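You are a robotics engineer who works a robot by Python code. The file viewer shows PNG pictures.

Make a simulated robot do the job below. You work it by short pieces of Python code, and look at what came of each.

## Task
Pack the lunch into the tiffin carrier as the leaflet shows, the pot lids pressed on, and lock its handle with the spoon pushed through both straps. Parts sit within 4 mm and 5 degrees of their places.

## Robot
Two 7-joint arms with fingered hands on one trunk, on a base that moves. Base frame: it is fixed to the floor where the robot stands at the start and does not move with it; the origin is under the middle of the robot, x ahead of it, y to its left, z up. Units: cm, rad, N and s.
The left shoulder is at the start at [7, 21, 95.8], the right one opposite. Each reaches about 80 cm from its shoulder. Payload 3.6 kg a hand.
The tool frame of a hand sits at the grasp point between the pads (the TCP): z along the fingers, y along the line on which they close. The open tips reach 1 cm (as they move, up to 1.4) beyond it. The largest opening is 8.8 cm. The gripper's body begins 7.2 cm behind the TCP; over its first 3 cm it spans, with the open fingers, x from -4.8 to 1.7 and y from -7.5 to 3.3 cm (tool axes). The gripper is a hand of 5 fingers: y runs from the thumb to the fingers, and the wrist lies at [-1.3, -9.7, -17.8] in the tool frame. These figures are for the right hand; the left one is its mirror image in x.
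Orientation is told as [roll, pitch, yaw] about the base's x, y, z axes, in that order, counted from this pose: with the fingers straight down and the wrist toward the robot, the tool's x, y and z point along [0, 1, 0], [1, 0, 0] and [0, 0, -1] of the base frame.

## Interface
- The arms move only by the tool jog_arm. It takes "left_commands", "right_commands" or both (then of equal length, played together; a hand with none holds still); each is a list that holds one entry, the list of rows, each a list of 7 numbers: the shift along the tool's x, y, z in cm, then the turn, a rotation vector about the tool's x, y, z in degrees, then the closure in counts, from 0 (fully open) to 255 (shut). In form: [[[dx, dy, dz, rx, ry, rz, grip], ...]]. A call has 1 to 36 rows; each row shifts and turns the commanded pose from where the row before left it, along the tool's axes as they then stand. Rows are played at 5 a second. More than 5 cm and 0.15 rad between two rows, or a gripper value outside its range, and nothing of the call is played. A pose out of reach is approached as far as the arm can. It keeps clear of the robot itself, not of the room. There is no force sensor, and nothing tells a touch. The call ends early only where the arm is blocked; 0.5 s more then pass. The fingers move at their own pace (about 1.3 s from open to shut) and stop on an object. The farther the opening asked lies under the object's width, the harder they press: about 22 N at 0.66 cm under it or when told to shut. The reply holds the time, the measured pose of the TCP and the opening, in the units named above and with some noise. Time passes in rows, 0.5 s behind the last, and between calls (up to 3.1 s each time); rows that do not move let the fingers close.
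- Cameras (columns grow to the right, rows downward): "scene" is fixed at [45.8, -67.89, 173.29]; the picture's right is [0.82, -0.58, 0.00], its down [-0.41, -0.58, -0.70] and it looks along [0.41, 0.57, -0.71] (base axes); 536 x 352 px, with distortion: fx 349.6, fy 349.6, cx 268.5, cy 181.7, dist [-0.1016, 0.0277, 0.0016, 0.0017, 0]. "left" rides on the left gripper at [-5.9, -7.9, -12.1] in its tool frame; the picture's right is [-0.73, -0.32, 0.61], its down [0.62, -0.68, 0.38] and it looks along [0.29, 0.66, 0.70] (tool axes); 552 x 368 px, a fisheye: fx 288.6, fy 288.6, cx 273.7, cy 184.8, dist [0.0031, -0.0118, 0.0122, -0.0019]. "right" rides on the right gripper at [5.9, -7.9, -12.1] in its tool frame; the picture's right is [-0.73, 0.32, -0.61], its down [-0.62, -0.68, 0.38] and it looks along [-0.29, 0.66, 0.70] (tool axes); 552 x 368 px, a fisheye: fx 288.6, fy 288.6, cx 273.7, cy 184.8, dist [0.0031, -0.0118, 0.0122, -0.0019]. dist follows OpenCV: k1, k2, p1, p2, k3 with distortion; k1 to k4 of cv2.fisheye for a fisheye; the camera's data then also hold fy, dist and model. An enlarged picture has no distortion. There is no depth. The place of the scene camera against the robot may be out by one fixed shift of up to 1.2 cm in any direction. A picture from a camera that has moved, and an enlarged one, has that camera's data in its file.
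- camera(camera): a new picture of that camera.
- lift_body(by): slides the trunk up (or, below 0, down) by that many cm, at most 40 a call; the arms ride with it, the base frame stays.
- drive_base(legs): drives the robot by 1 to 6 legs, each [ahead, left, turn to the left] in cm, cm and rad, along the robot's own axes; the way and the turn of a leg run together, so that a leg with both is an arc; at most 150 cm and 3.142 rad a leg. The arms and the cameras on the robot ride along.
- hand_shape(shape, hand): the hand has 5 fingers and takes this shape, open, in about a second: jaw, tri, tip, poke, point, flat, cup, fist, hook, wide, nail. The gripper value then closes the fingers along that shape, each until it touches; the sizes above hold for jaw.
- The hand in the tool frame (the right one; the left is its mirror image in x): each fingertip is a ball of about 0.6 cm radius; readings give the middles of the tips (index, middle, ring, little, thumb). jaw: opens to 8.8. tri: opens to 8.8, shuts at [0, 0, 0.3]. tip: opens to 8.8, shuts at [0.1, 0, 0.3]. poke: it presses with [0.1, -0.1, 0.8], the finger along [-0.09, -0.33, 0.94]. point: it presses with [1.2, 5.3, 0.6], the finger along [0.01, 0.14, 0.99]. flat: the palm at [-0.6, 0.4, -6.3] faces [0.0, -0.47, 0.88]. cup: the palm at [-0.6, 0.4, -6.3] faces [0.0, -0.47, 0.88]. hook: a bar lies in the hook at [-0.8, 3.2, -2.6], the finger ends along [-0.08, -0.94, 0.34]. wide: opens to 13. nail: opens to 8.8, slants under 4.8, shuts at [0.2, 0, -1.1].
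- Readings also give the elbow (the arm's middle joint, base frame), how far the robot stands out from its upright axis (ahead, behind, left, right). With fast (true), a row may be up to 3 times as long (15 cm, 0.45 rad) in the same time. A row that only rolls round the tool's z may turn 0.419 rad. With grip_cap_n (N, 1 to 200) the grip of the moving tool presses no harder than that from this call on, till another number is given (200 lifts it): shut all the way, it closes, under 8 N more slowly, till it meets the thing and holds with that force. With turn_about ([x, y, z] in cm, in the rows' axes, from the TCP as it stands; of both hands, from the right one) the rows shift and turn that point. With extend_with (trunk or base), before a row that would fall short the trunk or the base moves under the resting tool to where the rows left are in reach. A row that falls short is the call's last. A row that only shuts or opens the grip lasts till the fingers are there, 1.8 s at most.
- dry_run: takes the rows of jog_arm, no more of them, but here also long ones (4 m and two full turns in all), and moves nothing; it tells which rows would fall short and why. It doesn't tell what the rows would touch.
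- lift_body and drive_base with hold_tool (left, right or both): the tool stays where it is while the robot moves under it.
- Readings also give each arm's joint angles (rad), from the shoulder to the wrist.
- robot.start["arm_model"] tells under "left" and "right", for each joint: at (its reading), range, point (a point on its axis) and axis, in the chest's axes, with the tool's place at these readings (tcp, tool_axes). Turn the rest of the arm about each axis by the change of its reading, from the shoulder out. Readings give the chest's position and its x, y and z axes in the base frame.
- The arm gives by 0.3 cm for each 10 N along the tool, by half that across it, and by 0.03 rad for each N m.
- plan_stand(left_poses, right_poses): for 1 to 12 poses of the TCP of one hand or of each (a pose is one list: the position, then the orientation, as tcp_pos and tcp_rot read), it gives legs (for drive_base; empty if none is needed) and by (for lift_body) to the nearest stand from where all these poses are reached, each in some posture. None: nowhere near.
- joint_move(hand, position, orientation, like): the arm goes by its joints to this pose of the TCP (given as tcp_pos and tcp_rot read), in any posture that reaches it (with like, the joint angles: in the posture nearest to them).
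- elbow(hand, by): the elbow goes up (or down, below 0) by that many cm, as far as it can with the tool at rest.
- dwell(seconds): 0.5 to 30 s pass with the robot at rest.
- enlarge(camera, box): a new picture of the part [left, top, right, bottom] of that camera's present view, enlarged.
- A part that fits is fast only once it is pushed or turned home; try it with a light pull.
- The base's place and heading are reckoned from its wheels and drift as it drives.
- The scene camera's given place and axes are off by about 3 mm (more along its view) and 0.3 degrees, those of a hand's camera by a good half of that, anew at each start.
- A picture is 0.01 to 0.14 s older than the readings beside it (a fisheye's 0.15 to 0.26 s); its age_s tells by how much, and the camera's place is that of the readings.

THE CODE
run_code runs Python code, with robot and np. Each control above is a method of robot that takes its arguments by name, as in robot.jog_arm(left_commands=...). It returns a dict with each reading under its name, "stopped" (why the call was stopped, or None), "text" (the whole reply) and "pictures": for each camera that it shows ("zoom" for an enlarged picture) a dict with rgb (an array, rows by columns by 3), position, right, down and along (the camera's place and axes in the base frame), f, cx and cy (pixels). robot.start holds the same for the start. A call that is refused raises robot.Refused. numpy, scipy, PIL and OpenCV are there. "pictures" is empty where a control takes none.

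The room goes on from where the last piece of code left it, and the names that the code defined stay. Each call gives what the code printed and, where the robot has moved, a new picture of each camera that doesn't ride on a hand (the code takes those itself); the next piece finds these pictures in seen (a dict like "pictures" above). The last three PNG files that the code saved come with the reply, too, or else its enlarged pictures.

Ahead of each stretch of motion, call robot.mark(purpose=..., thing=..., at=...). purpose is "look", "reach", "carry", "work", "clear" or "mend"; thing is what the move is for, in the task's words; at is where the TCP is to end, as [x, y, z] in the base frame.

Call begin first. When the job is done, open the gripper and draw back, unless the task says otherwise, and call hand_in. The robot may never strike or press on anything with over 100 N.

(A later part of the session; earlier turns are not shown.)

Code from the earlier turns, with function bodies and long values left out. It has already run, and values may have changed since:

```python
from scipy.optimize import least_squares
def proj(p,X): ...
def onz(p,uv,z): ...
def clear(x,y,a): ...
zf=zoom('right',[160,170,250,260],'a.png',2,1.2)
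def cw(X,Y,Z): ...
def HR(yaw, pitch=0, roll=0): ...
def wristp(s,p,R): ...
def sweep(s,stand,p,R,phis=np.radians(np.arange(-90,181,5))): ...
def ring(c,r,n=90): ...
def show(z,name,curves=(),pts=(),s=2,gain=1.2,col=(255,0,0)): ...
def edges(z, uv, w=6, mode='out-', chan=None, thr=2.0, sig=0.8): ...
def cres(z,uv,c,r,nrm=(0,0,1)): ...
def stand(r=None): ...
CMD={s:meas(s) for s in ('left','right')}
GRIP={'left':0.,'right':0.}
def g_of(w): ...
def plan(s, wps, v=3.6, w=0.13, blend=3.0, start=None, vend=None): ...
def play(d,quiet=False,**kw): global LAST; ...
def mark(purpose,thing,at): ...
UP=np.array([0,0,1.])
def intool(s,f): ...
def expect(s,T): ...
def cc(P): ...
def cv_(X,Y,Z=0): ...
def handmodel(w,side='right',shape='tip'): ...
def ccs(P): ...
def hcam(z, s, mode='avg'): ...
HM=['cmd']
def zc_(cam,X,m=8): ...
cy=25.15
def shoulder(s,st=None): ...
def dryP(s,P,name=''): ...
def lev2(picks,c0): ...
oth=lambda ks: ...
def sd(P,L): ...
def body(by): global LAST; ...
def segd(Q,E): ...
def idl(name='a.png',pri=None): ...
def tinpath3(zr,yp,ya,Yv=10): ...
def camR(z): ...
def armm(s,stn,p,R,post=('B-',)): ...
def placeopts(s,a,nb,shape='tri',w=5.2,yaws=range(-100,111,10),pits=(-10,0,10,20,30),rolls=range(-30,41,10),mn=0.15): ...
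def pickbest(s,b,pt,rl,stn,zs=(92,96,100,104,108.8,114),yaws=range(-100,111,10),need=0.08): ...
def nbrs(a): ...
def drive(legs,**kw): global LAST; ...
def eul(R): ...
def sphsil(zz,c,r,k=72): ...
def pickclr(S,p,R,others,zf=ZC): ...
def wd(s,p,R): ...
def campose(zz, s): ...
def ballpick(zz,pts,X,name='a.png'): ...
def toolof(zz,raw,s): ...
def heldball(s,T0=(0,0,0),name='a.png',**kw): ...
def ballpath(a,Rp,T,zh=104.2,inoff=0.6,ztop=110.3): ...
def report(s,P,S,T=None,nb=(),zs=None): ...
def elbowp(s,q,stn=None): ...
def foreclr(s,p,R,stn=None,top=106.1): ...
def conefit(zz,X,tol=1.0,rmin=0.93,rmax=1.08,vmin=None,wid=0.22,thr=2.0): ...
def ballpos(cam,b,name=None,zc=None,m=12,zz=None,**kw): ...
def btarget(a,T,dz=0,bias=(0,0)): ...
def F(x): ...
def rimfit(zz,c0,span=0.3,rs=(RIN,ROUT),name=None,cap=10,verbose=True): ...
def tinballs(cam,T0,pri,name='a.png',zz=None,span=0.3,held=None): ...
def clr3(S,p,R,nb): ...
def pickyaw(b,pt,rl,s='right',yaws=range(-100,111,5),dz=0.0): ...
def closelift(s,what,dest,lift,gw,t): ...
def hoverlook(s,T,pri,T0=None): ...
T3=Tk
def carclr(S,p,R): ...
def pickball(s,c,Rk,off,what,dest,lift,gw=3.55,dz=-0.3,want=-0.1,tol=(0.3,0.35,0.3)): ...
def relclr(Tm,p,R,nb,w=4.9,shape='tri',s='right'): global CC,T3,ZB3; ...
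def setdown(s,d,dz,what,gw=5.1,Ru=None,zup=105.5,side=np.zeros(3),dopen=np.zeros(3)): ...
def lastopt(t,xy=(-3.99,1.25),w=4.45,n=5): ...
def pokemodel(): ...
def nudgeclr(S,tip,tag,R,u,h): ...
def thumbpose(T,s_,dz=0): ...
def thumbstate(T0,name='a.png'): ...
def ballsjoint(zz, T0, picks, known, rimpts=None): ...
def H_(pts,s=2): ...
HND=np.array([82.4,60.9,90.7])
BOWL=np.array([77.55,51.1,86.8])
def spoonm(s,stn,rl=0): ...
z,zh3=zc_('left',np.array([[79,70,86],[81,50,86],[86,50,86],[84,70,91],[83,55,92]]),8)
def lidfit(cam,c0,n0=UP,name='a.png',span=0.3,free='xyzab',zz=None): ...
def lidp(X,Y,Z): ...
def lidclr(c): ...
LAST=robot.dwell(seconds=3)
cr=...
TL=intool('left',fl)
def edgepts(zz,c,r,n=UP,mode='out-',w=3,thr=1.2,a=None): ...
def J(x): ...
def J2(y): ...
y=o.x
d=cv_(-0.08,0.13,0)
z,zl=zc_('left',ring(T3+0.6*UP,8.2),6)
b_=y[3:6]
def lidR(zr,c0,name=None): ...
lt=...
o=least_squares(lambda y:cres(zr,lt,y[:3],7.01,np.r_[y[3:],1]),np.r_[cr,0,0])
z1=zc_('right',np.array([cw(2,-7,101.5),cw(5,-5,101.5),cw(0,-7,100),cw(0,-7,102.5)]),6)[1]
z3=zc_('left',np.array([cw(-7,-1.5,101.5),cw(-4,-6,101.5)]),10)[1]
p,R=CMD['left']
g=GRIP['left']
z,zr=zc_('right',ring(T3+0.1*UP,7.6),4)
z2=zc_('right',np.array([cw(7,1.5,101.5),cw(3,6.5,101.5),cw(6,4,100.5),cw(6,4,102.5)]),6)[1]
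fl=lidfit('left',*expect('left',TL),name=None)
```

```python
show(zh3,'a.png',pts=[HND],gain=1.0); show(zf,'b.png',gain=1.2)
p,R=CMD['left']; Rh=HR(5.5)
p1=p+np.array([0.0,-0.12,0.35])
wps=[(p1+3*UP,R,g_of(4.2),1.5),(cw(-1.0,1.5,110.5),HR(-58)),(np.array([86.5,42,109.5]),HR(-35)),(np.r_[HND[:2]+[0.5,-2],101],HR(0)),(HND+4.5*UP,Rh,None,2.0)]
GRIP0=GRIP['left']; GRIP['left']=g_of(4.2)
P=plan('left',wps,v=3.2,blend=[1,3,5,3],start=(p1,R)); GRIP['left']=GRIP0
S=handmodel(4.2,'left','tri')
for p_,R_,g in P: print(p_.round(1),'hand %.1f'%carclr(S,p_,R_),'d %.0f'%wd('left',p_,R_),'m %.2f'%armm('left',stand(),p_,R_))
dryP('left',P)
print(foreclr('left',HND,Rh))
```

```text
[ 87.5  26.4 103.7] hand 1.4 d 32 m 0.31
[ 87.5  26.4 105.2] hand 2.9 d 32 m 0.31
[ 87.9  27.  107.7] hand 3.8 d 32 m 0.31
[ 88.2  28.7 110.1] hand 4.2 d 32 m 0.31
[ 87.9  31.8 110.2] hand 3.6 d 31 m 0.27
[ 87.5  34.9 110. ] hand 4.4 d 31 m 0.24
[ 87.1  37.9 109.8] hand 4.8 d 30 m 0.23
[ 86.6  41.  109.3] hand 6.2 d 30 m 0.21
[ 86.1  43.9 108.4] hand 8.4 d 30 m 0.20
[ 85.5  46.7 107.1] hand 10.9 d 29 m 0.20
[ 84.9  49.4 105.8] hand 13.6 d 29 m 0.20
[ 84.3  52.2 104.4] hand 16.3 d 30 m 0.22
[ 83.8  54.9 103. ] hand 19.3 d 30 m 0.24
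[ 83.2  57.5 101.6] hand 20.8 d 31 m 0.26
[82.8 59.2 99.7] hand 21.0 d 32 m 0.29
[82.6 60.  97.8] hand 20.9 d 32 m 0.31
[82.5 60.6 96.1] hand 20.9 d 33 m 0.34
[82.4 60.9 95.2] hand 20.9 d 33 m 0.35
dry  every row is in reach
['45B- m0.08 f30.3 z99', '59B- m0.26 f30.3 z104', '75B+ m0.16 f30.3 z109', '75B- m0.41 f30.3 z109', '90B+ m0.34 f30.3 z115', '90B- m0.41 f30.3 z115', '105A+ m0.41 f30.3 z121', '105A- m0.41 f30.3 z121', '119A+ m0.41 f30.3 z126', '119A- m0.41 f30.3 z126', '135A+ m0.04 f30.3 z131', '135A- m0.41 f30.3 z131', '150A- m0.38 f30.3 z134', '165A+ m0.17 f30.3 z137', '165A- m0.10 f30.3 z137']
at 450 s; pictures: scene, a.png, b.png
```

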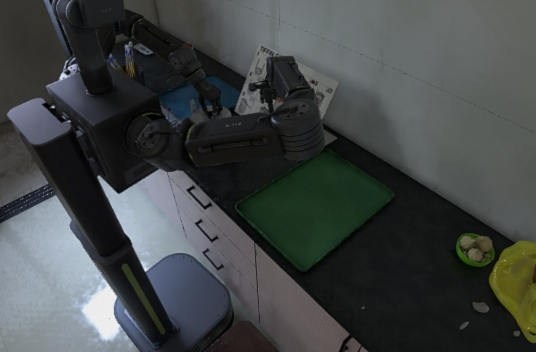

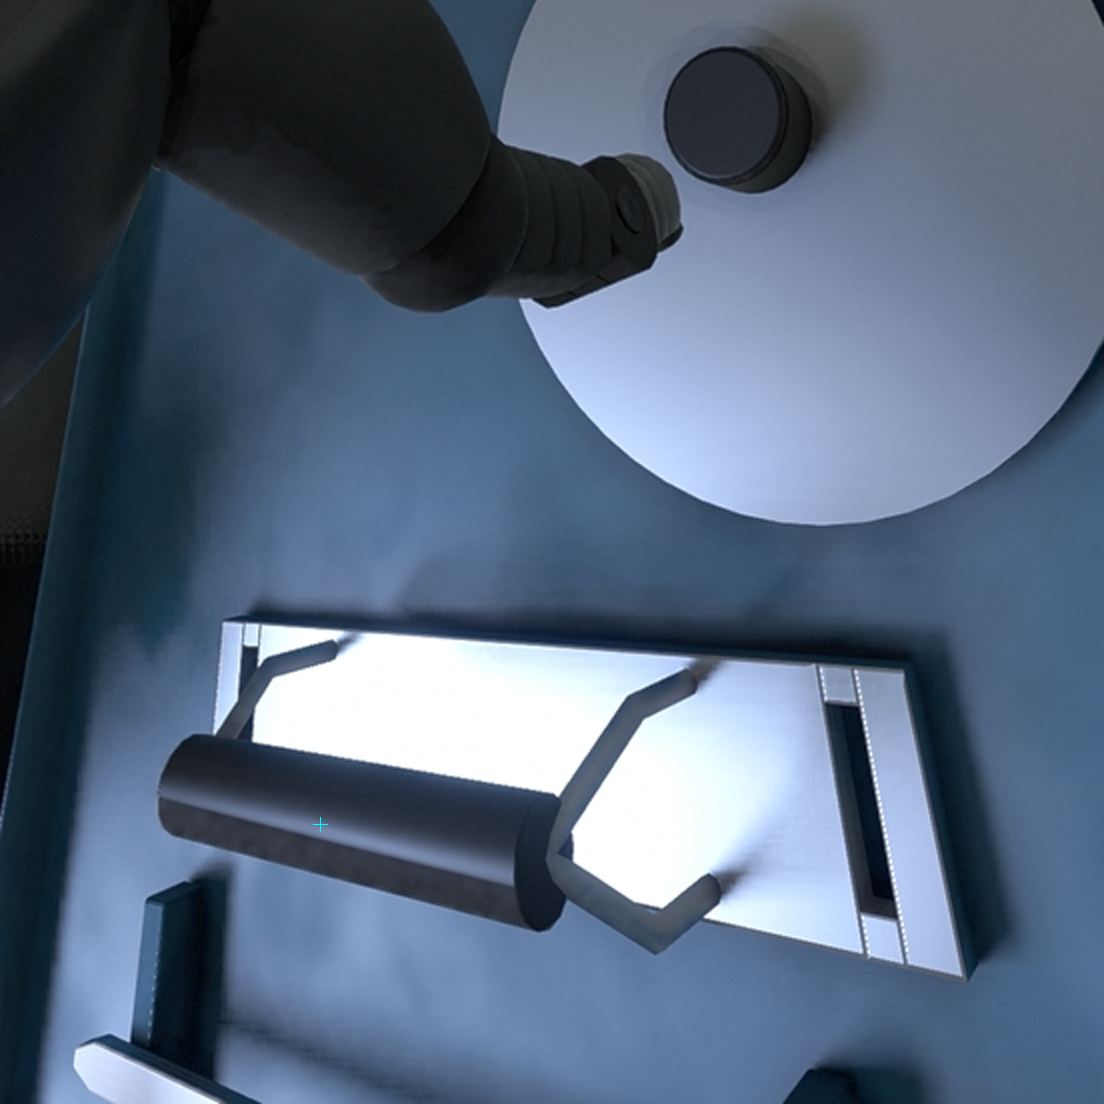

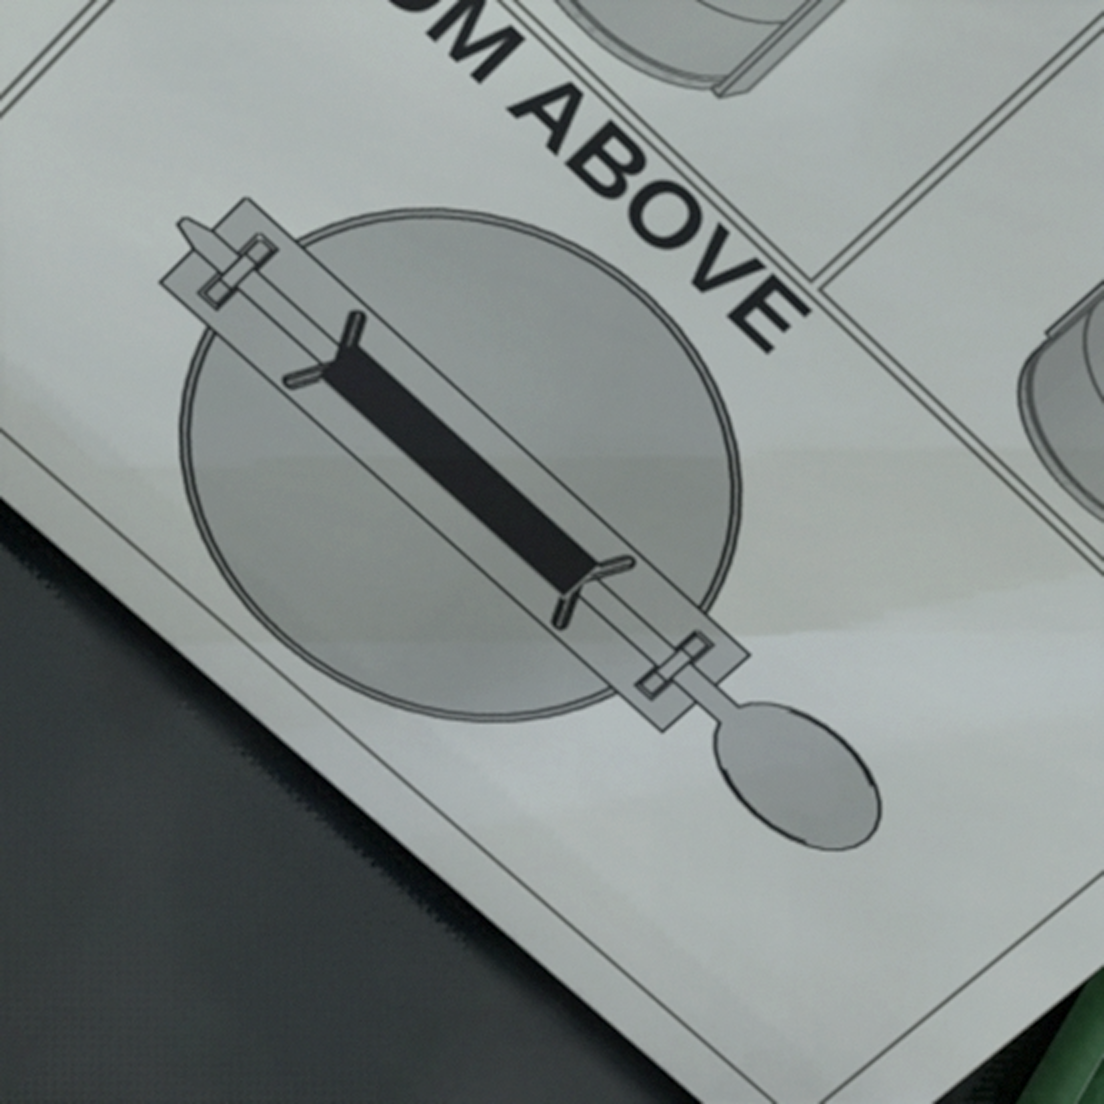

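```python
def best(s,stn,p,R):
    o=[(a[2],abs(a[3][1]-np.pi/2),a[0]) for a in sweep(s,stn,p,R,np.radians(np.arange(-45,166,15))) if a[1]=='B-']
    if not o: return '  -  '
    m=max(o,key=lambda a:min(a[0],a[1])); return '%.2f/%.1f'%(m[0],m[1])
path=[(HND,HR(5.5)),(HND+10*UP,HR(5.5)),(np.array([84,50,110]),HR(12)),(np.array([86,38,113]),HR(20)),(cw(0,0,113),HR(cy)),(cw(0,0,107.5),HR(cy))]
for stn in ([49.46,15.02,0.2,122.1],[49.46,15.02,0.2,130],[49.46,15.02,0.2,115],[39,38,0.2,122],[39,38,0.2,116],[39,38,0.2,110],[40,28,0.2,120],[42,30,0.0,120]):
    for s in ('left','right'):
        print(stn,s,[best(s,stn,p_,R_) for p_,R_ in path])
```

```text
[49.46, 15.02, 0.2, 122.1] left ['0.41/0.5', '0.26/0.3', '0.07/0.1', '0.07/0.8', '0.25/1.4', '0.21/1.5']
[49.46, 15.02, 0.2, 122.1] right ['  -  ', '  -  ', '  -  ', '0.25/1.7', '0.33/1.3', '0.29/1.4']
[49.46, 15.02, 0.2, 130] left ['0.57/0.6', '0.38/0.4', '0.06/0.1', '0.02/0.8', '0.20/1.5', '0.20/1.4']
[49.46, 15.02, 0.2, 130] right ['  -  ', '  -  ', '  -  ', '0.21/1.8', '0.29/1.4', '0.30/1.5']
[49.46, 15.02, 0.2, 115] left ['0.31/0.4', '0.16/0.2', '0.06/0.2', '0.13/0.8', '0.20/1.3', '0.27/1.4']
[49.46, 15.02, 0.2, 115] right ['  -  ', '  -  ', '  -  ', '0.27/1.7', '0.34/1.3', '0.35/1.3']
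[39, 38, 0.2, 122] left ['0.34/0.8', '0.27/0.7', '0.37/1.3', '0.28/1.7', '  -  ', '  -  ']
[39, 38, 0.2, 122] right ['0.16/1.8', '0.15/1.8', '0.36/1.4', '0.32/0.9', '0.25/0.5', '0.21/0.3']
[39, 38, 0.2, 116] left ['0.30/0.7', '0.27/0.8', '0.37/1.2', '0.28/1.6', '  -  ', '  -  ']
[39, 38, 0.2, 116] right ['0.14/1.8', '0.20/1.8', '0.34/1.5', '0.32/0.9', '0.32/0.5', '0.26/0.5']
[39, 38, 0.2, 110] left ['0.26/0.7', '0.31/0.8', '0.30/1.2', '0.23/1.7', '  -  ', '  -  ']
[39, 38, 0.2, 110] right ['0.17/1.8', '0.17/1.7', '0.32/1.4', '0.24/0.9', '0.25/0.6', '0.32/0.5']
[40, 28, 0.2, 120] left ['0.39/0.4', '0.31/0.4', '0.33/0.9', '0.29/1.4', '0.23/1.7', '0.18/1.8']
[40, 28, 0.2, 120] right ['  -  ', '  -  ', '0.27/1.7', '0.45/1.3', '0.33/0.8', '0.28/0.8']
[42, 30, 0.0, 120] left ['0.16/0.4', '0.07/0.0', '0.10/0.7', '0.21/1.3', '0.25/1.7', '0.28/1.7']
[42, 30, 0.0, 120] right ['  -  ', '  -  ', '0.15/1.8', '0.48/1.4', '0.40/1.0', '0.35/1.0']
at 450 s; pictures: none, as the robot has not moved
```

```python
import time
def bm(s,stn,p,R):
    o=[min(a[2],abs(a[3][1]-np.pi/2)) for a in sweep(s,stn,p,R,np.radians(np.arange(0,151,15))) if a[1]=='B-']
    return max(o+[0])
HP=[(HND,HR(5.5)),(HND+12*UP,HR(5.5)),(np.array([85,44,113]),HR(15)),(cw(0,0,113),HR(cy)),(cw(0,0,107.5),HR(cy))]
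SP=[(BOWL,HR(6)),(BOWL+[0,-3,22],HR(8)),(cw(33,0,104),HR(cy)),(cw(22,0,104),HR(cy)),(cw(12,0,104),HR(cy))]
t0=time.time(); res=[]
for a in (0.0,0.2,0.4):
  for x_ in (32,37,42):
    for y_ in (30,36,42,48):
      if min(clear(x_,y_,a))<4: continue
      for z_ in (108,116,124):
        stn=[x_,y_,a,z_]
        sp=min(bm('right',stn,*q) for q in SP)
        if sp<0.12: continue
        hr=min(bm('right',stn,*q) for q in HP); hl=min(bm('left',stn,*q) for q in HP)
        res.append((min(sp,max(hr,hl)),stn,round(sp,2),round(hr,2),round(hl,2)))
res.sort(key=lambda r:-r[0]); print(time.time()-t0)
for r in res[:20]: print(r[1:])
```

```text
22.80018448829651
([32, 42, 0.2, 124], np.float64(0.24), np.float64(0.29), 0)
([32, 42, 0.2, 116], np.float64(0.21), np.float64(0.26), 0)
([32, 30, 0.4, 124], np.float64(0.21), np.float64(0.19), 0)
([32, 36, 0.4, 124], np.float64(0.18), np.float64(0.18), 0)
([32, 36, 0.2, 124], np.float64(0.26), np.float64(0.18), 0)
([37, 42, 0.2, 116], np.float64(0.17), np.float64(0.17), 0)
([32, 36, 0.2, 116], np.float64(0.27), np.float64(0.16), 0)
([32, 36, 0.2, 108], np.float64(0.25), np.float64(0.16), 0)
([42, 48, 0.0, 116], np.float64(0.18), np.float64(0.16), 0)
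([37, 36, 0.2, 116], np.float64(0.2), np.float64(0.16), 0)
([37, 30, 0.4, 124], np.float64(0.15), np.float64(0.17), 0)
([37, 42, 0.0, 108], np.float64(0.21), np.float64(0.15), 0)
([42, 48, 0.0, 108], np.float64(0.15), np.float64(0.19), 0)
([32, 30, 0.4, 116], np.float64(0.14), np.float64(0.2), 0)
([37, 42, 0.2, 124], np.float64(0.14), np.float64(0.23), 0)
([37, 36, 0.2, 108], np.float64(0.23), np.float64(0.13), 0)
([37, 42, 0.0, 124], np.float64(0.22), np.float64(0.13), 0)
([37, 30, 0.2, 116], np.float64(0.13), np.float64(0.0), np.float64(0.13))
([37, 48, 0.2, 116], np.float64(0.12), np.float64(0.16), 0)
([37, 42, 0.2, 108], np.float64(0.16), np.float64(0.12), 0)
at 450 s; pictures: none, as the robot has not moved
```

```python
res=[]
for a in (0.1,0.2,0.3):
  for x_ in (26,29,32,35):
    for y_ in (36,39,42,45):
      for z_ in (116,122):
        stn=[x_,y_,a,z_]
        sp=min(bm('right',stn,*q) for q in SP)
        if sp<0.18: continue
        hr=min(bm('right',stn,*q) for q in HP)
        res.append((min(sp,hr),stn,round(float(sp),2),round(float(hr),2)))
res.sort(key=lambda r:-r[0])
for r in res[:14]: print(r[1:])
pr=hcam(robot.camera(camera='right')['pictures']['right'],'right',HM[0]); p,R=CMD['right']
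for roll in (0,-5,-10,-15):
    Rr=HR(0,0,roll); t=Rr.T@np.array([0,21.0,-0.3]); print(roll,t.round(1),proj(pr,p+R@t))
print(proj(pr,p+R@np.array([[7.4,0,4.7],[-7.4,0,4.7],[-7.4,-1.3,4.7],[-7.4,0,6]])))
```

```text
([29, 36, 0.3, 122], 0.26, 0.26)
([29, 39, 0.3, 122], 0.25, 0.26)
([32, 39, 0.2, 116], 0.24, 0.24)
([32, 42, 0.2, 122], 0.22, 0.27)
([35, 42, 0.1, 116], 0.27, 0.22)
([32, 39, 0.2, 122], 0.23, 0.22)
([29, 36, 0.3, 116], 0.22, 0.26)
([35, 45, 0.1, 116], 0.21, 0.22)
([32, 42, 0.2, 116], 0.21, 0.26)
([32, 36, 0.3, 116], 0.2, 0.22)
([32, 36, 0.3, 122], 0.2, 0.26)
([29, 39, 0.3, 116], 0.21, 0.2)
([35, 45, 0.1, 122], 0.2, 0.28)
([35, 39, 0.2, 116], 0.23, 0.19)
0 [21.   0.   0.3] [ 5.13 15.46]
-5 [20.9  0.   2.1] [ 5.99 38.19]
-10 [20.6  0.   3.9] [ 8.55 59.54]
-15 [20.2  0.   5.7] [12.53 79.63]
Traceback (most recent call last):
  File "code302", line 16, in <module>
    print(proj(pr,p+R@np.array([[7.4,0,4.7],[-7.4,0,4.7],[-7.4,-1.3,4.7],[-7.4,0,6]])))
                    ~^~~~~~~~~~~~~~~~~~~~~~~~~~~~~~~~~~~~~~~~~~~~~~~~~~~~~~~~~~~~~~~~
ValueError: matmul: Input operand 1 has a mismatch in its core dimension 0, with gufunc signature (n?,k),(k,m?)->(n?,m?) (size 4 is different from 3)
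at 450 s; pictures: none, as the robot has not moved
```

```python
STN=[31,39.5,0.24,122]
print([round(float(bm('right',STN,*q)),2) for q in HP+SP], clear(*STN[:3]))
pl=hcam(robot.camera(camera='left')['pictures']['left'],'left',HM[0]); pL,RL=CMD['left']
def lpx(p,R,X): return proj(pl,pL+(np.atleast_2d(X)-p)@R@RL.T)
camL=RL.T@(np.array(pl['position'])-pL); print(camL)
SL=handmodel(4.2,'left','tri'); holes=np.array([cw(8.3,0,104),cw(-7.2,0,104)])
res=[]
for X in (-6,-2,2,6):
 for Y in (-17,-23):
  for Z in (107,112):
   for yaw in (-40,-20,0,20,40):
    for pitch in (20,35,50,65):
     for roll in (-30,0,30):
        R=HR(yaw,pitch,roll); p=cw(X,Y,Z)-R@camL
        u=lpx(p,R,holes)
        if not ((u[:,0]>300)|((u[:,1]>310)&(u[:,0]>150))|(u[:,1]<110)).all() or (u<15).any() or (u[:,0]>535).any() or (u[:,1]>352).any(): continue
        c=carclr(SL,p,R)
        if c<3: continue
        d=np.linalg.norm(wristp('left',p,R)-shoulder('left',STN)) if False else 0
        m=bm('left',STN,p,R)
        if m>0.15: res.append((round(float(m),2),(X,Y,Z),(yaw,pitch,roll),round(float(c),1),cc(p).round(0),u.round(0).tolist()))
res.sort(key=lambda r:-r[0]); print(len(res))
for r in res[:25]: print(r)
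```

```text
[0.3, 0.29, 0.34, 0.29, 0.32, 0.23, 0.36, 0.42, 0.32, 0.28] (np.float64(19.46152187438837), np.float64(30.38714446472651))
[ -5.78  -7.79 -12.02]
3
(0.23, (-6, -23, 112), (0, 50, 30), 6.4, array([  1., -10., 109.]), [[310.0, 267.0], [158.0, 344.0]])
(0.19, (-6, -23, 107), (20, 65, 30), 4.4, array([ -4.,  -8., 108.]), [[414.0, 248.0], [251.0, 321.0]])
(0.16, (-6, -17, 112), (20, 50, 30), 3.4, array([ -4.,  -2., 109.]), [[445.0, 239.0], [255.0, 336.0]])
at 450 s; pictures: none, as the robot has not moved
```

```python
def visL(u): return ((u[:,0]>320)|((u[:,1]>320)&(u[:,0]>150))|((u[:,1]<110)&(u[:,0]>130)))&(u>15).all(1)&(u[:,0]<535)&(u[:,1]<352)
def obsearch(stn,tg,Xs,Ys,Zs,mmin=0.18):
    out={}
    for X in Xs:
     for Y in Ys:
      for Z in Zs:
       bst=None
       for yaw in (-80,-60,-40,-20,0,20):
        for pitch in (0,20,40,60):
         for roll in (-30,0,30):
            R=HR(yaw,pitch,roll); p=cw(X,Y,Z)-R@camL; u=lpx(p,R,tg)
            if not visL(u).all(): continue
            W=ccs(p+SL[::3,:3]@R.T); c=min((np.hypot(np.maximum(np.hypot(W[:,0],W[:,1])-8.6,0),np.maximum(W[:,2]-109,0))-SL[::3,3]).min(),(W[:,2]-88).min())
            if c<2: continue
            m=bm('left',stn,p,R)
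            if m>mmin and (bst is None or m>bst[0]): bst=(round(float(m),2),(yaw,pitch,roll),round(float(c),1),cc(p).round(0).tolist(),u.round(0).tolist())
       if bst: print((X,Y,Z),bst)
t0=time.time()
print('right hole'); obsearch(STN,holes[:1],(-6,2),(-24,-16),(107,114))
print('left hole'); obsearch(STN,holes[1:],(-10,-4),(-22,-14),(107,114)); print(time.time()-t0)
```

```text
right hole
Traceback (most recent call last):
  File "code304", line 19, in <module>
    print('right hole'); obsearch(STN,holes[:1],(-6,2),(-24,-16),(107,114))
                         ~~~~~~~~^^^^^^^^^^^^^^^^^^^^^^^^^^^^^^^^^^^^^^^^^^
  File "code304", line 12, in obsearch
    if not visL(u).all(): continue
           ~~~~^^^
  File "code304", line 1, in visL
    def visL(u): return ((u[:,0]>320)|((u[:,1]>320)&(u[:,0]>150))|((u[:,1]<110)&(u[:,0]>130)))&(u>15).all(1)&(u[:,0]<535)&(u[:,1]<352)
                          ~^^^^^
IndexError: too many indices for array: array is 1-dimensional, but 2 were indexed
at 450 s; pictures: none, as the robot has not moved
```

```python
def lpx(p,R,X): return proj(pl,pL+(np.atleast_2d(X)-p)@R@RL.T).reshape(-1,2)
t0=time.time()
print('right hole'); obsearch(STN,holes[:1],(-6,2),(-24,-16),(107,114))
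print('left hole'); obsearch(STN,holes[1:],(-10,-4),(-22,-14),(107,114)); print(time.time()-t0)
```

```text
right hole
(-6, -24, 107) (0.22, (-60, 60, -30), 3.2, [3.0, -12.0, 110.0], [[323.0, 327.0]])
(-6, -24, 114) (0.21, (0, 60, 30), 3.5, [1.0, -10.0, 114.0], [[330.0, 330.0]])
(-6, -16, 114) (0.3, (0, 60, 30), 2.1, [1.0, -2.0, 114.0], [[390.0, 336.0]])
left hole
(-10, -14, 107) (0.23, (-20, 60, -30), 2.1, [-10.0, 1.0, 110.0], [[415.0, 265.0]])
(-10, -14, 114) (0.19, (20, 0, 0), 4.9, [-15.0, -6.0, 102.0], [[318.0, 69.0]])
3.3115105628967285
at 450 s; pictures: none, as the robot has not moved
```

```python
for stn in ([35,42,0.1,118],[37,40,0.1,116]):
    print(stn,[round(float(bm('right',stn,*q)),2) for q in HP+SP])
stn=[35,42,0.1,118]
t0=time.time()
print('right hole'); obsearch(stn,holes[:1],(-14,-6,2),(-18,-10,0,10),(109,118,126),0.2)
print('left hole'); obsearch(stn,holes[1:],(-12,-6,-1),(-18,-10,0,10),(109,118,126),0.2); print(time.time()-t0)
```

```text
[35, 42, 0.1, 118] [0.22, 0.22, 0.37, 0.42, 0.42, 0.23, 0.35, 0.37, 0.36, 0.34]
[37, 40, 0.1, 116] [0.16, 0.17, 0.44, 0.37, 0.41, 0.26, 0.37, 0.41, 0.32, 0.33]
right hole
(-14, -18, 109) (0.5, (-80, 40, 0), 2.2, [1.0, -16.0, 105.0], [[155.0, 329.0]])
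(-14, -18, 118) (0.52, (-80, 40, -30), 5.9, [-1.0, -10.0, 117.0], [[372.0, 327.0]])
(-14, -18, 126) (0.57, (-60, 40, 0), 10.7, [-1.0, -11.0, 122.0], [[328.0, 352.0]])
(-14, -10, 109) (0.26, (20, 0, 30), 2.2, [-12.0, -2.0, 96.0], [[504.0, 16.0]])
(-14, -10, 118) (0.65, (-60, 40, 0), 2.3, [-1.0, -3.0, 114.0], [[345.0, 280.0]])
(-14, -10, 126) (0.65, (-40, 40, 30), 9.4, [-0.0, -5.0, 121.0], [[311.0, 350.0]])
(-14, 0, 109) (0.75, (-40, 60, 0), 2.3, [-3.0, 11.0, 110.0], [[518.0, 156.0]])
(-14, 0, 118) (0.74, (-20, 60, 30), 6.2, [-2.0, 10.0, 118.0], [[526.0, 325.0]])
(-14, 0, 126) (0.73, (-20, 40, 30), 9.4, [-3.0, 10.0, 121.0], [[479.0, 325.0]])
(-14, 10, 109) (0.56, (-80, 40, -30), 6.7, [-1.0, 18.0, 108.0], [[450.0, 18.0]])
(-14, 10, 118) (0.63, (-20, 0, 30), 6.8, [-8.0, 15.0, 105.0], [[514.0, 129.0]])
(-14, 10, 126) (0.64, (-20, 20, 30), 9.9, [-5.0, 18.0, 116.0], [[524.0, 254.0]])
(-6, -18, 118) (0.35, (-40, 40, 0), 2.3, [4.0, -7.0, 114.0], [[327.0, 308.0]])
(-6, -18, 126) (0.35, (-40, 40, 0), 10.3, [4.0, -7.0, 122.0], [[373.0, 351.0]])
(-6, -10, 118) (0.45, (-60, 60, -30), 8.8, [3.0, 2.0, 121.0], [[529.0, 340.0]])
(-6, -10, 126) (0.43, (0, 20, 30), 5.5, [-0.0, 0.0, 116.0], [[382.0, 283.0]])
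(-6, 0, 118) (0.46, (-40, 40, 0), 2.8, [4.0, 11.0, 114.0], [[534.0, 234.0]])
(-6, 0, 126) (0.5, (0, 20, 30), 5.5, [-0.0, 10.0, 116.0], [[477.0, 328.0]])
(-6, 10, 118) (0.29, (-20, 0, 30), 3.7, [0.0, 15.0, 105.0], [[528.0, 199.0]])
(-6, 10, 126) (0.4, (0, 0, 30), 6.2, [-2.0, 17.0, 113.0], [[521.0, 308.0]])
(2, 0, 126) (0.2, (20, 0, 30), 2.9, [4.0, 8.0, 113.0], [[400.0, 345.0]])
left hole
(-12, -18, 109) (0.26, (0, 0, 0), 3.8, [-14.0, -8.0, 97.0], [[190.0, 51.0]])
(-12, -18, 118) (0.4, (-60, 20, -30), 2.9, [-3.0, -6.0, 114.0], [[374.0, 351.0]])
(-12, -18, 126) (0.52, (-20, 20, 30), 6.9, [-3.0, -10.0, 116.0], [[199.0, 344.0]])
(-12, -10, 109) (0.38, (0, 0, 0), 2.7, [-14.0, -0.0, 97.0], [[262.0, 45.0]])
(-12, -10, 118) (0.49, (-60, 20, -30), 2.9, [-3.0, 2.0, 114.0], [[453.0, 310.0]])
(-12, -10, 126) (0.52, (-20, 20, 0), 6.7, [-8.0, 2.0, 117.0], [[415.0, 312.0]])
(-12, 0, 109) (0.51, (-20, 0, 0), 3.1, [-11.0, 10.0, 97.0], [[478.0, 68.0]])
(-12, 0, 118) (0.53, (-20, 0, 0), 4.4, [-11.0, 10.0, 106.0], [[484.0, 206.0]])
(-12, 0, 126) (0.64, (-20, 0, 30), 2.9, [-6.0, 5.0, 113.0], [[349.0, 330.0]])
(-12, 10, 109) (0.47, (-20, 60, -30), 5.5, [-12.0, 25.0, 112.0], [[366.0, 118.0]])
(-12, 10, 118) (0.57, (-20, 0, 30), 5.7, [-6.0, 15.0, 105.0], [[531.0, 339.0]])
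(-12, 10, 126) (0.36, (-40, 0, 30), 5.1, [-5.0, 12.0, 113.0], [[453.0, 318.0]])
(-6, -18, 126) (0.3, (0, 20, 30), 5.6, [-0.0, -8.0, 116.0], [[205.0, 345.0]])
(-6, -10, 118) (0.3, (-40, 20, -30), 2.9, [-2.0, 4.0, 114.0], [[466.0, 349.0]])
(-6, -10, 126) (0.44, (-20, 0, 30), 2.9, [0.0, -5.0, 113.0], [[199.0, 347.0]])
(-6, 0, 118) (0.23, (20, 0, 0), 2.6, [-11.0, 8.0, 106.0], [[447.0, 326.0]])
(-6, 0, 126) (0.35, (-20, 0, 0), 4.4, [-5.0, 10.0, 114.0], [[464.0, 326.0]])
(-1, -10, 126) (0.3, (0, 0, 30), 2.9, [3.0, -3.0, 113.0], [[177.0, 350.0]])
(-1, 10, 118) (0.24, (-40, 60, -30), 7.8, [4.0, 24.0, 121.0], [[397.0, 318.0]])
12.738335847854614
at 450 s; pictures: none, as the robot has not moved
```

```python
for stn in ([35,42,0.1,122],[34,43,0.1,122],[34,43,0.12,122],[33,44,0.1,122],[34,43,0.1,118]):
    print(stn,[round(float(bm('right',stn,*q)),2) for q in HP+SP],np.round(clear(*stn[:3]),1))
```

```text
[35, 42, 0.1, 122] [0.19, 0.19, 0.34, 0.42, 0.43, 0.21, 0.35, 0.44, 0.39, 0.33] [16.1 32.3]
[34, 43, 0.1, 122] [0.22, 0.22, 0.36, 0.4, 0.42, 0.22, 0.37, 0.36, 0.43, 0.35] [17.  33.5]
[34, 43, 0.12, 122] [0.25, 0.24, 0.36, 0.36, 0.38, 0.22, 0.37, 0.37, 0.39, 0.31] [17.2 33.6]
[33, 44, 0.1, 122] [0.25, 0.25, 0.38, 0.39, 0.41, 0.24, 0.4, 0.0, 0.45, 0.37] [17.9 34.6]
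[34, 43, 0.1, 118] [0.25, 0.25, 0.34, 0.4, 0.4, 0.22, 0.35, 0.29, 0.39, 0.35] [17.  33.5]
at 450 s; pictures: none, as the robot has not moved
```

```python
STN=[34,42.5,0.12,122]
p,R=CMD['left']; PARK=(np.array([83,60,108.]),HR(-12))
p1=p+np.array([0.0,-0.12,0.35]); g0=GRIP['left']
wps=[(p1+3*UP,R,g_of(4.2),1.5),(cw(-1.0,1.5,110.5),HR(-60)),(np.array([88,43,110]),HR(-42)),PARK]
GRIP['left']=g_of(4.2); P=plan('left',wps,v=3.4,blend=[1,3,5],start=(p1,R)); GRIP['left']=g0
print([round(float(bm('left',stand(),p_,R_)),2) for p_,R_,g in P], min(carclr(SL,p_,R_) for p_,R_,g in P))
if dryP('left',P):
    mark('clear','top lid',PARK[0])
    play({'left':[(p1,R,g0),(p1,R,g_of(4.2))]}); print(LAST['left_fingertips'])
    if LAST['left_grip_width']>3.6:
        play({'left':P})
        z,zr=zc_('right',ring(T3+0.1*UP,7.6),14); show(zr,'a.png',[ring(cr+0.2*UP,7.01)[::2]],gain=1.1)
        zRs=zc_('right',np.array([cw(7.5,-1.3,102),cw(7.5,1.3,102),cw(7.5,-1.3,106.3),cw(7.5,1.3,106.3)]),6)[1]; show(zRs,'b.png',gain=1.3)
        zLs=zc_('right',np.array([cw(-7.3,-1.3,102),cw(-7.3,1.3,102),cw(-7.3,-1.3,106.3),cw(-7.3,1.3,106.3)]),6)[1]; show(zLs,'c.png',gain=1.1)
```

```text
[0.31, 0.31, 0.32, 0.33, 0.31, 0.3, 0.31, 0.31, 0.23, 0.19, 0.17, 0.16, 0.17, 0.19, 0.2] 1.3303950401511968
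dry  every row is in reach
t 451.7 stopped None chest [49.93, 14.64, 122.03]
  left [87.39, 26.35, 102.46] [-0.2, -0.2, -65.1] w 3.12 q [2.0, 0.74, -2.11, 2.21, 1.66, -0.55, 0.04] elb [70.59, 59.54, 130.62]
  lag [-0.11 -0.04 -0.17] [-0.25  0.14 -0.09]
[[-0.62, 2.05, 0.25], [0.84, 1.9, 0.17], [2.13, -0.66, -4.92], [2.95, -0.63, -5.43], [-0.06, -1.53, 0.1]]
at 452 s; pictures: scene
```

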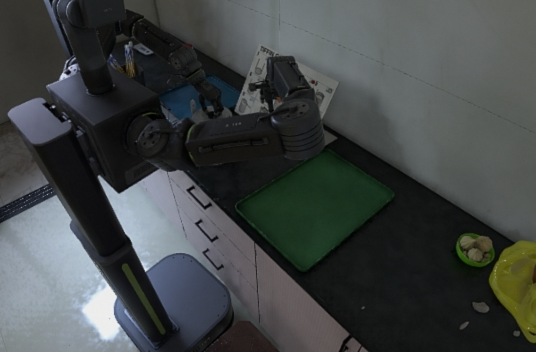

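```python
p,R=CMD['left']
play({'left':[(p+0.3*UP,R,g_of(4.2)),(p+0.7*UP,R,g_of(4.2))]}); print(LAST['left_fingertips'])
z,zr=zc_('right',ring(T3+0.1*UP,7.6),4); show(zr,'a.png',[ring(cr+0.2*UP,7.01)[::2]],gain=1.1)
fl=lidfit('left',p-0.9*UP,name='b.png',span=0.3); print(intool('left',fl))
```

```text
t 453.6 stopped None chest [49.95, 14.61, 122.03]
  left [87.52, 26.26, 103.19] [-0.2, -0.1, -65.1] w 3.05 q [2.0, 0.74, -2.09, 2.21, 1.68, -0.56, 0.04] elb [70.86, 59.72, 130.83]
  lag [ 0.02 -0.13 -0.14] [-0.2   0.16 -0.09]
[[-0.65, 2.33, 0.27], [0.83, 1.89, 0.25], [2.06, -0.49, -4.77], [2.98, -0.7, -5.29], [0.12, -2.06, 0.2]]
lid left c [87.481, 26.341, 101.81] r 7.010 n [-0.003, -0.002] 82 0.18
(array([-0.03,  0.04,  1.52]), array([-0.,  0., -1.]))
at 454 s; pictures: scene, a.png, b.png
```

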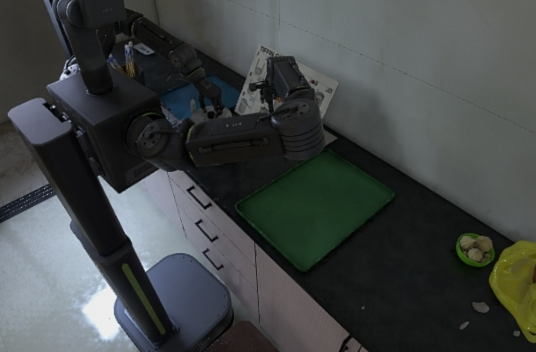

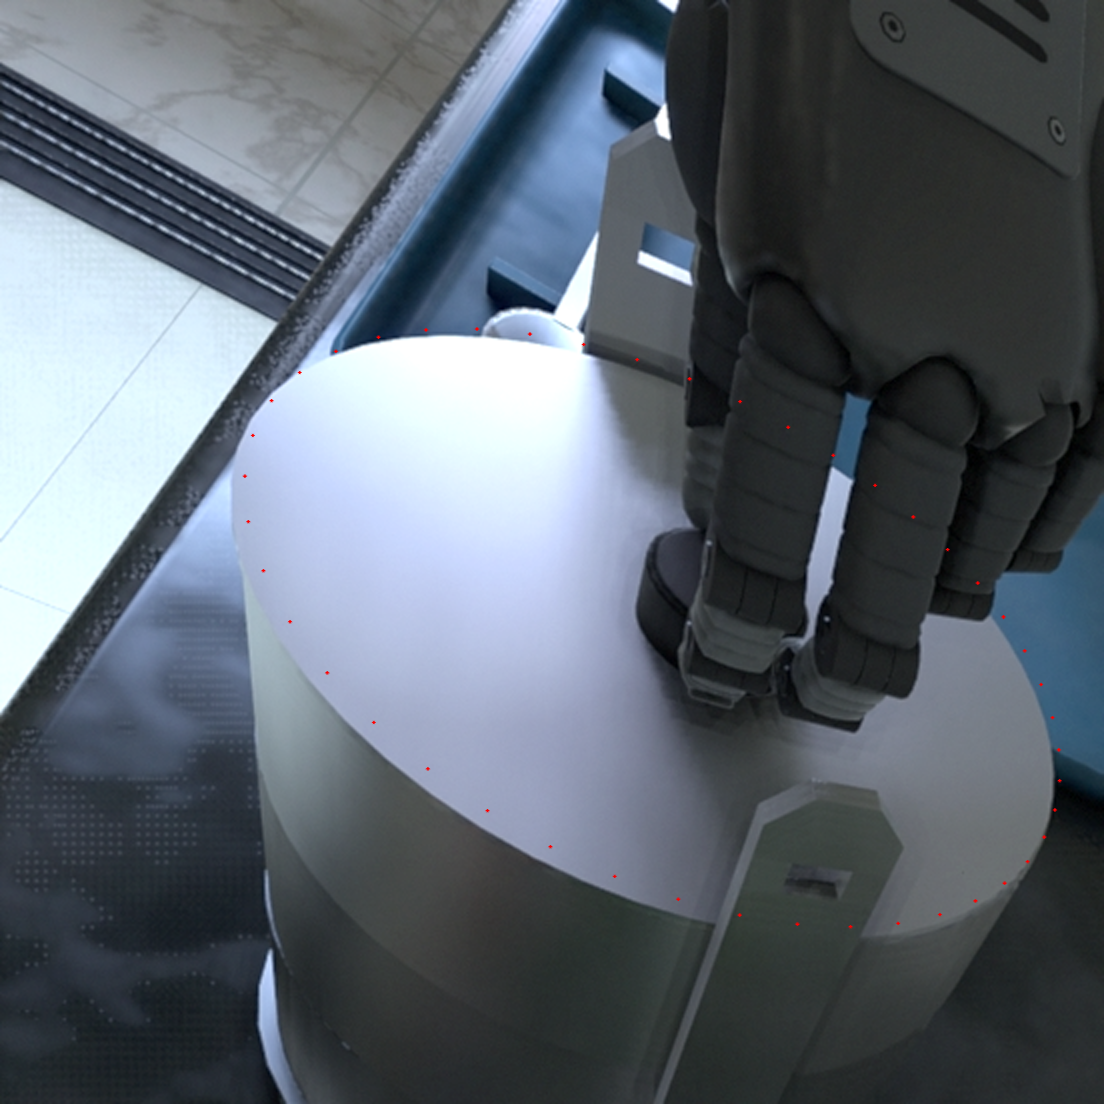

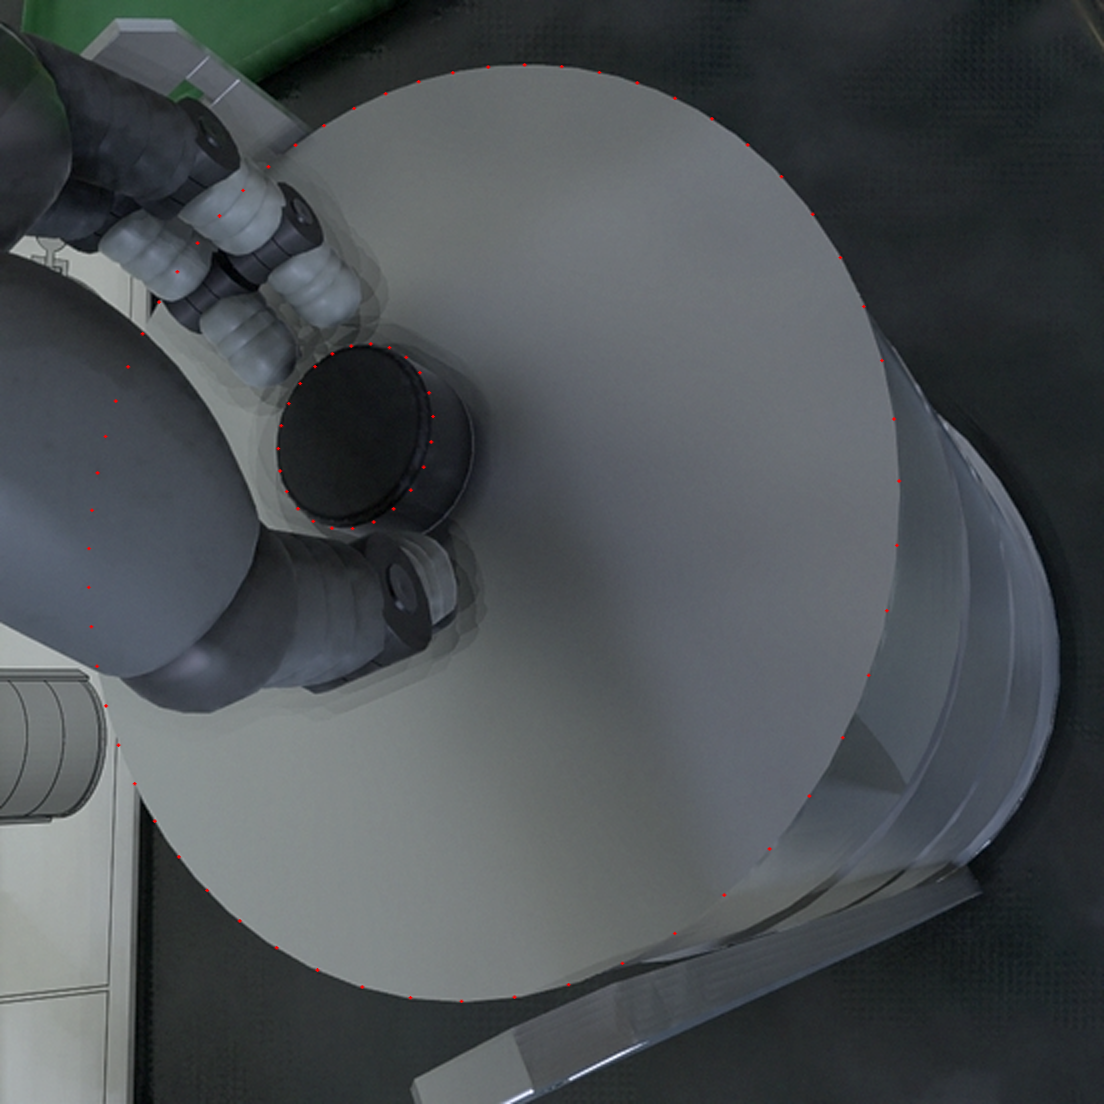

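```python
p,R=CMD['left']; gw=g_of(6.0)
wps=[(p+2.5*UP,R,gw,1.3),(cw(-1.0,1.5,110.5),HR(-60)),(np.array([88.5,43,110]),HR(-42)),PARK]
GRIP['left']=gw; P=plan('left',wps,v=3.4,blend=[1,3,5])
play({'left':[(p+0.1*UP,R,gw)]+P})
z,zr=zc_('right',ring(T3+0.1*UP,7.6),14); show(zr,'a.png',[ring(cr+0.2*UP,7.01)[::2]],gain=1.1)
zRs=zc_('right',np.array([cw(7.5,-1.3,102),cw(7.5,1.3,102),cw(7.5,-1.3,106.3),cw(7.5,1.3,106.3)]),6)[1]; show(zRs,'b.png',gain=1.3)
zLs=zc_('right',np.array([cw(-7.3,-1.3,102),cw(-7.3,1.3,102),cw(-7.3,-1.3,106.3),cw(-7.3,1.3,106.3)]),6)[1]; show(zLs,'c.png',gain=1.1)
```

```text
t 458.1 stopped None chest [49.82, 14.61, 121.89]
  left [82.94, 60.04, 108.07] [-0.1, -0.1, -12.0] w 6.0 q [2.24, 1.74, -2.03, 2.13, 1.58, -1.14, 0.01] elb [45.07, 66.4, 119.58]
  lag [-0.06  0.04  0.07] [-0.12 -0.03 -0.03]
at 458 s; pictures: scene, a.png, b.png, c.png
```

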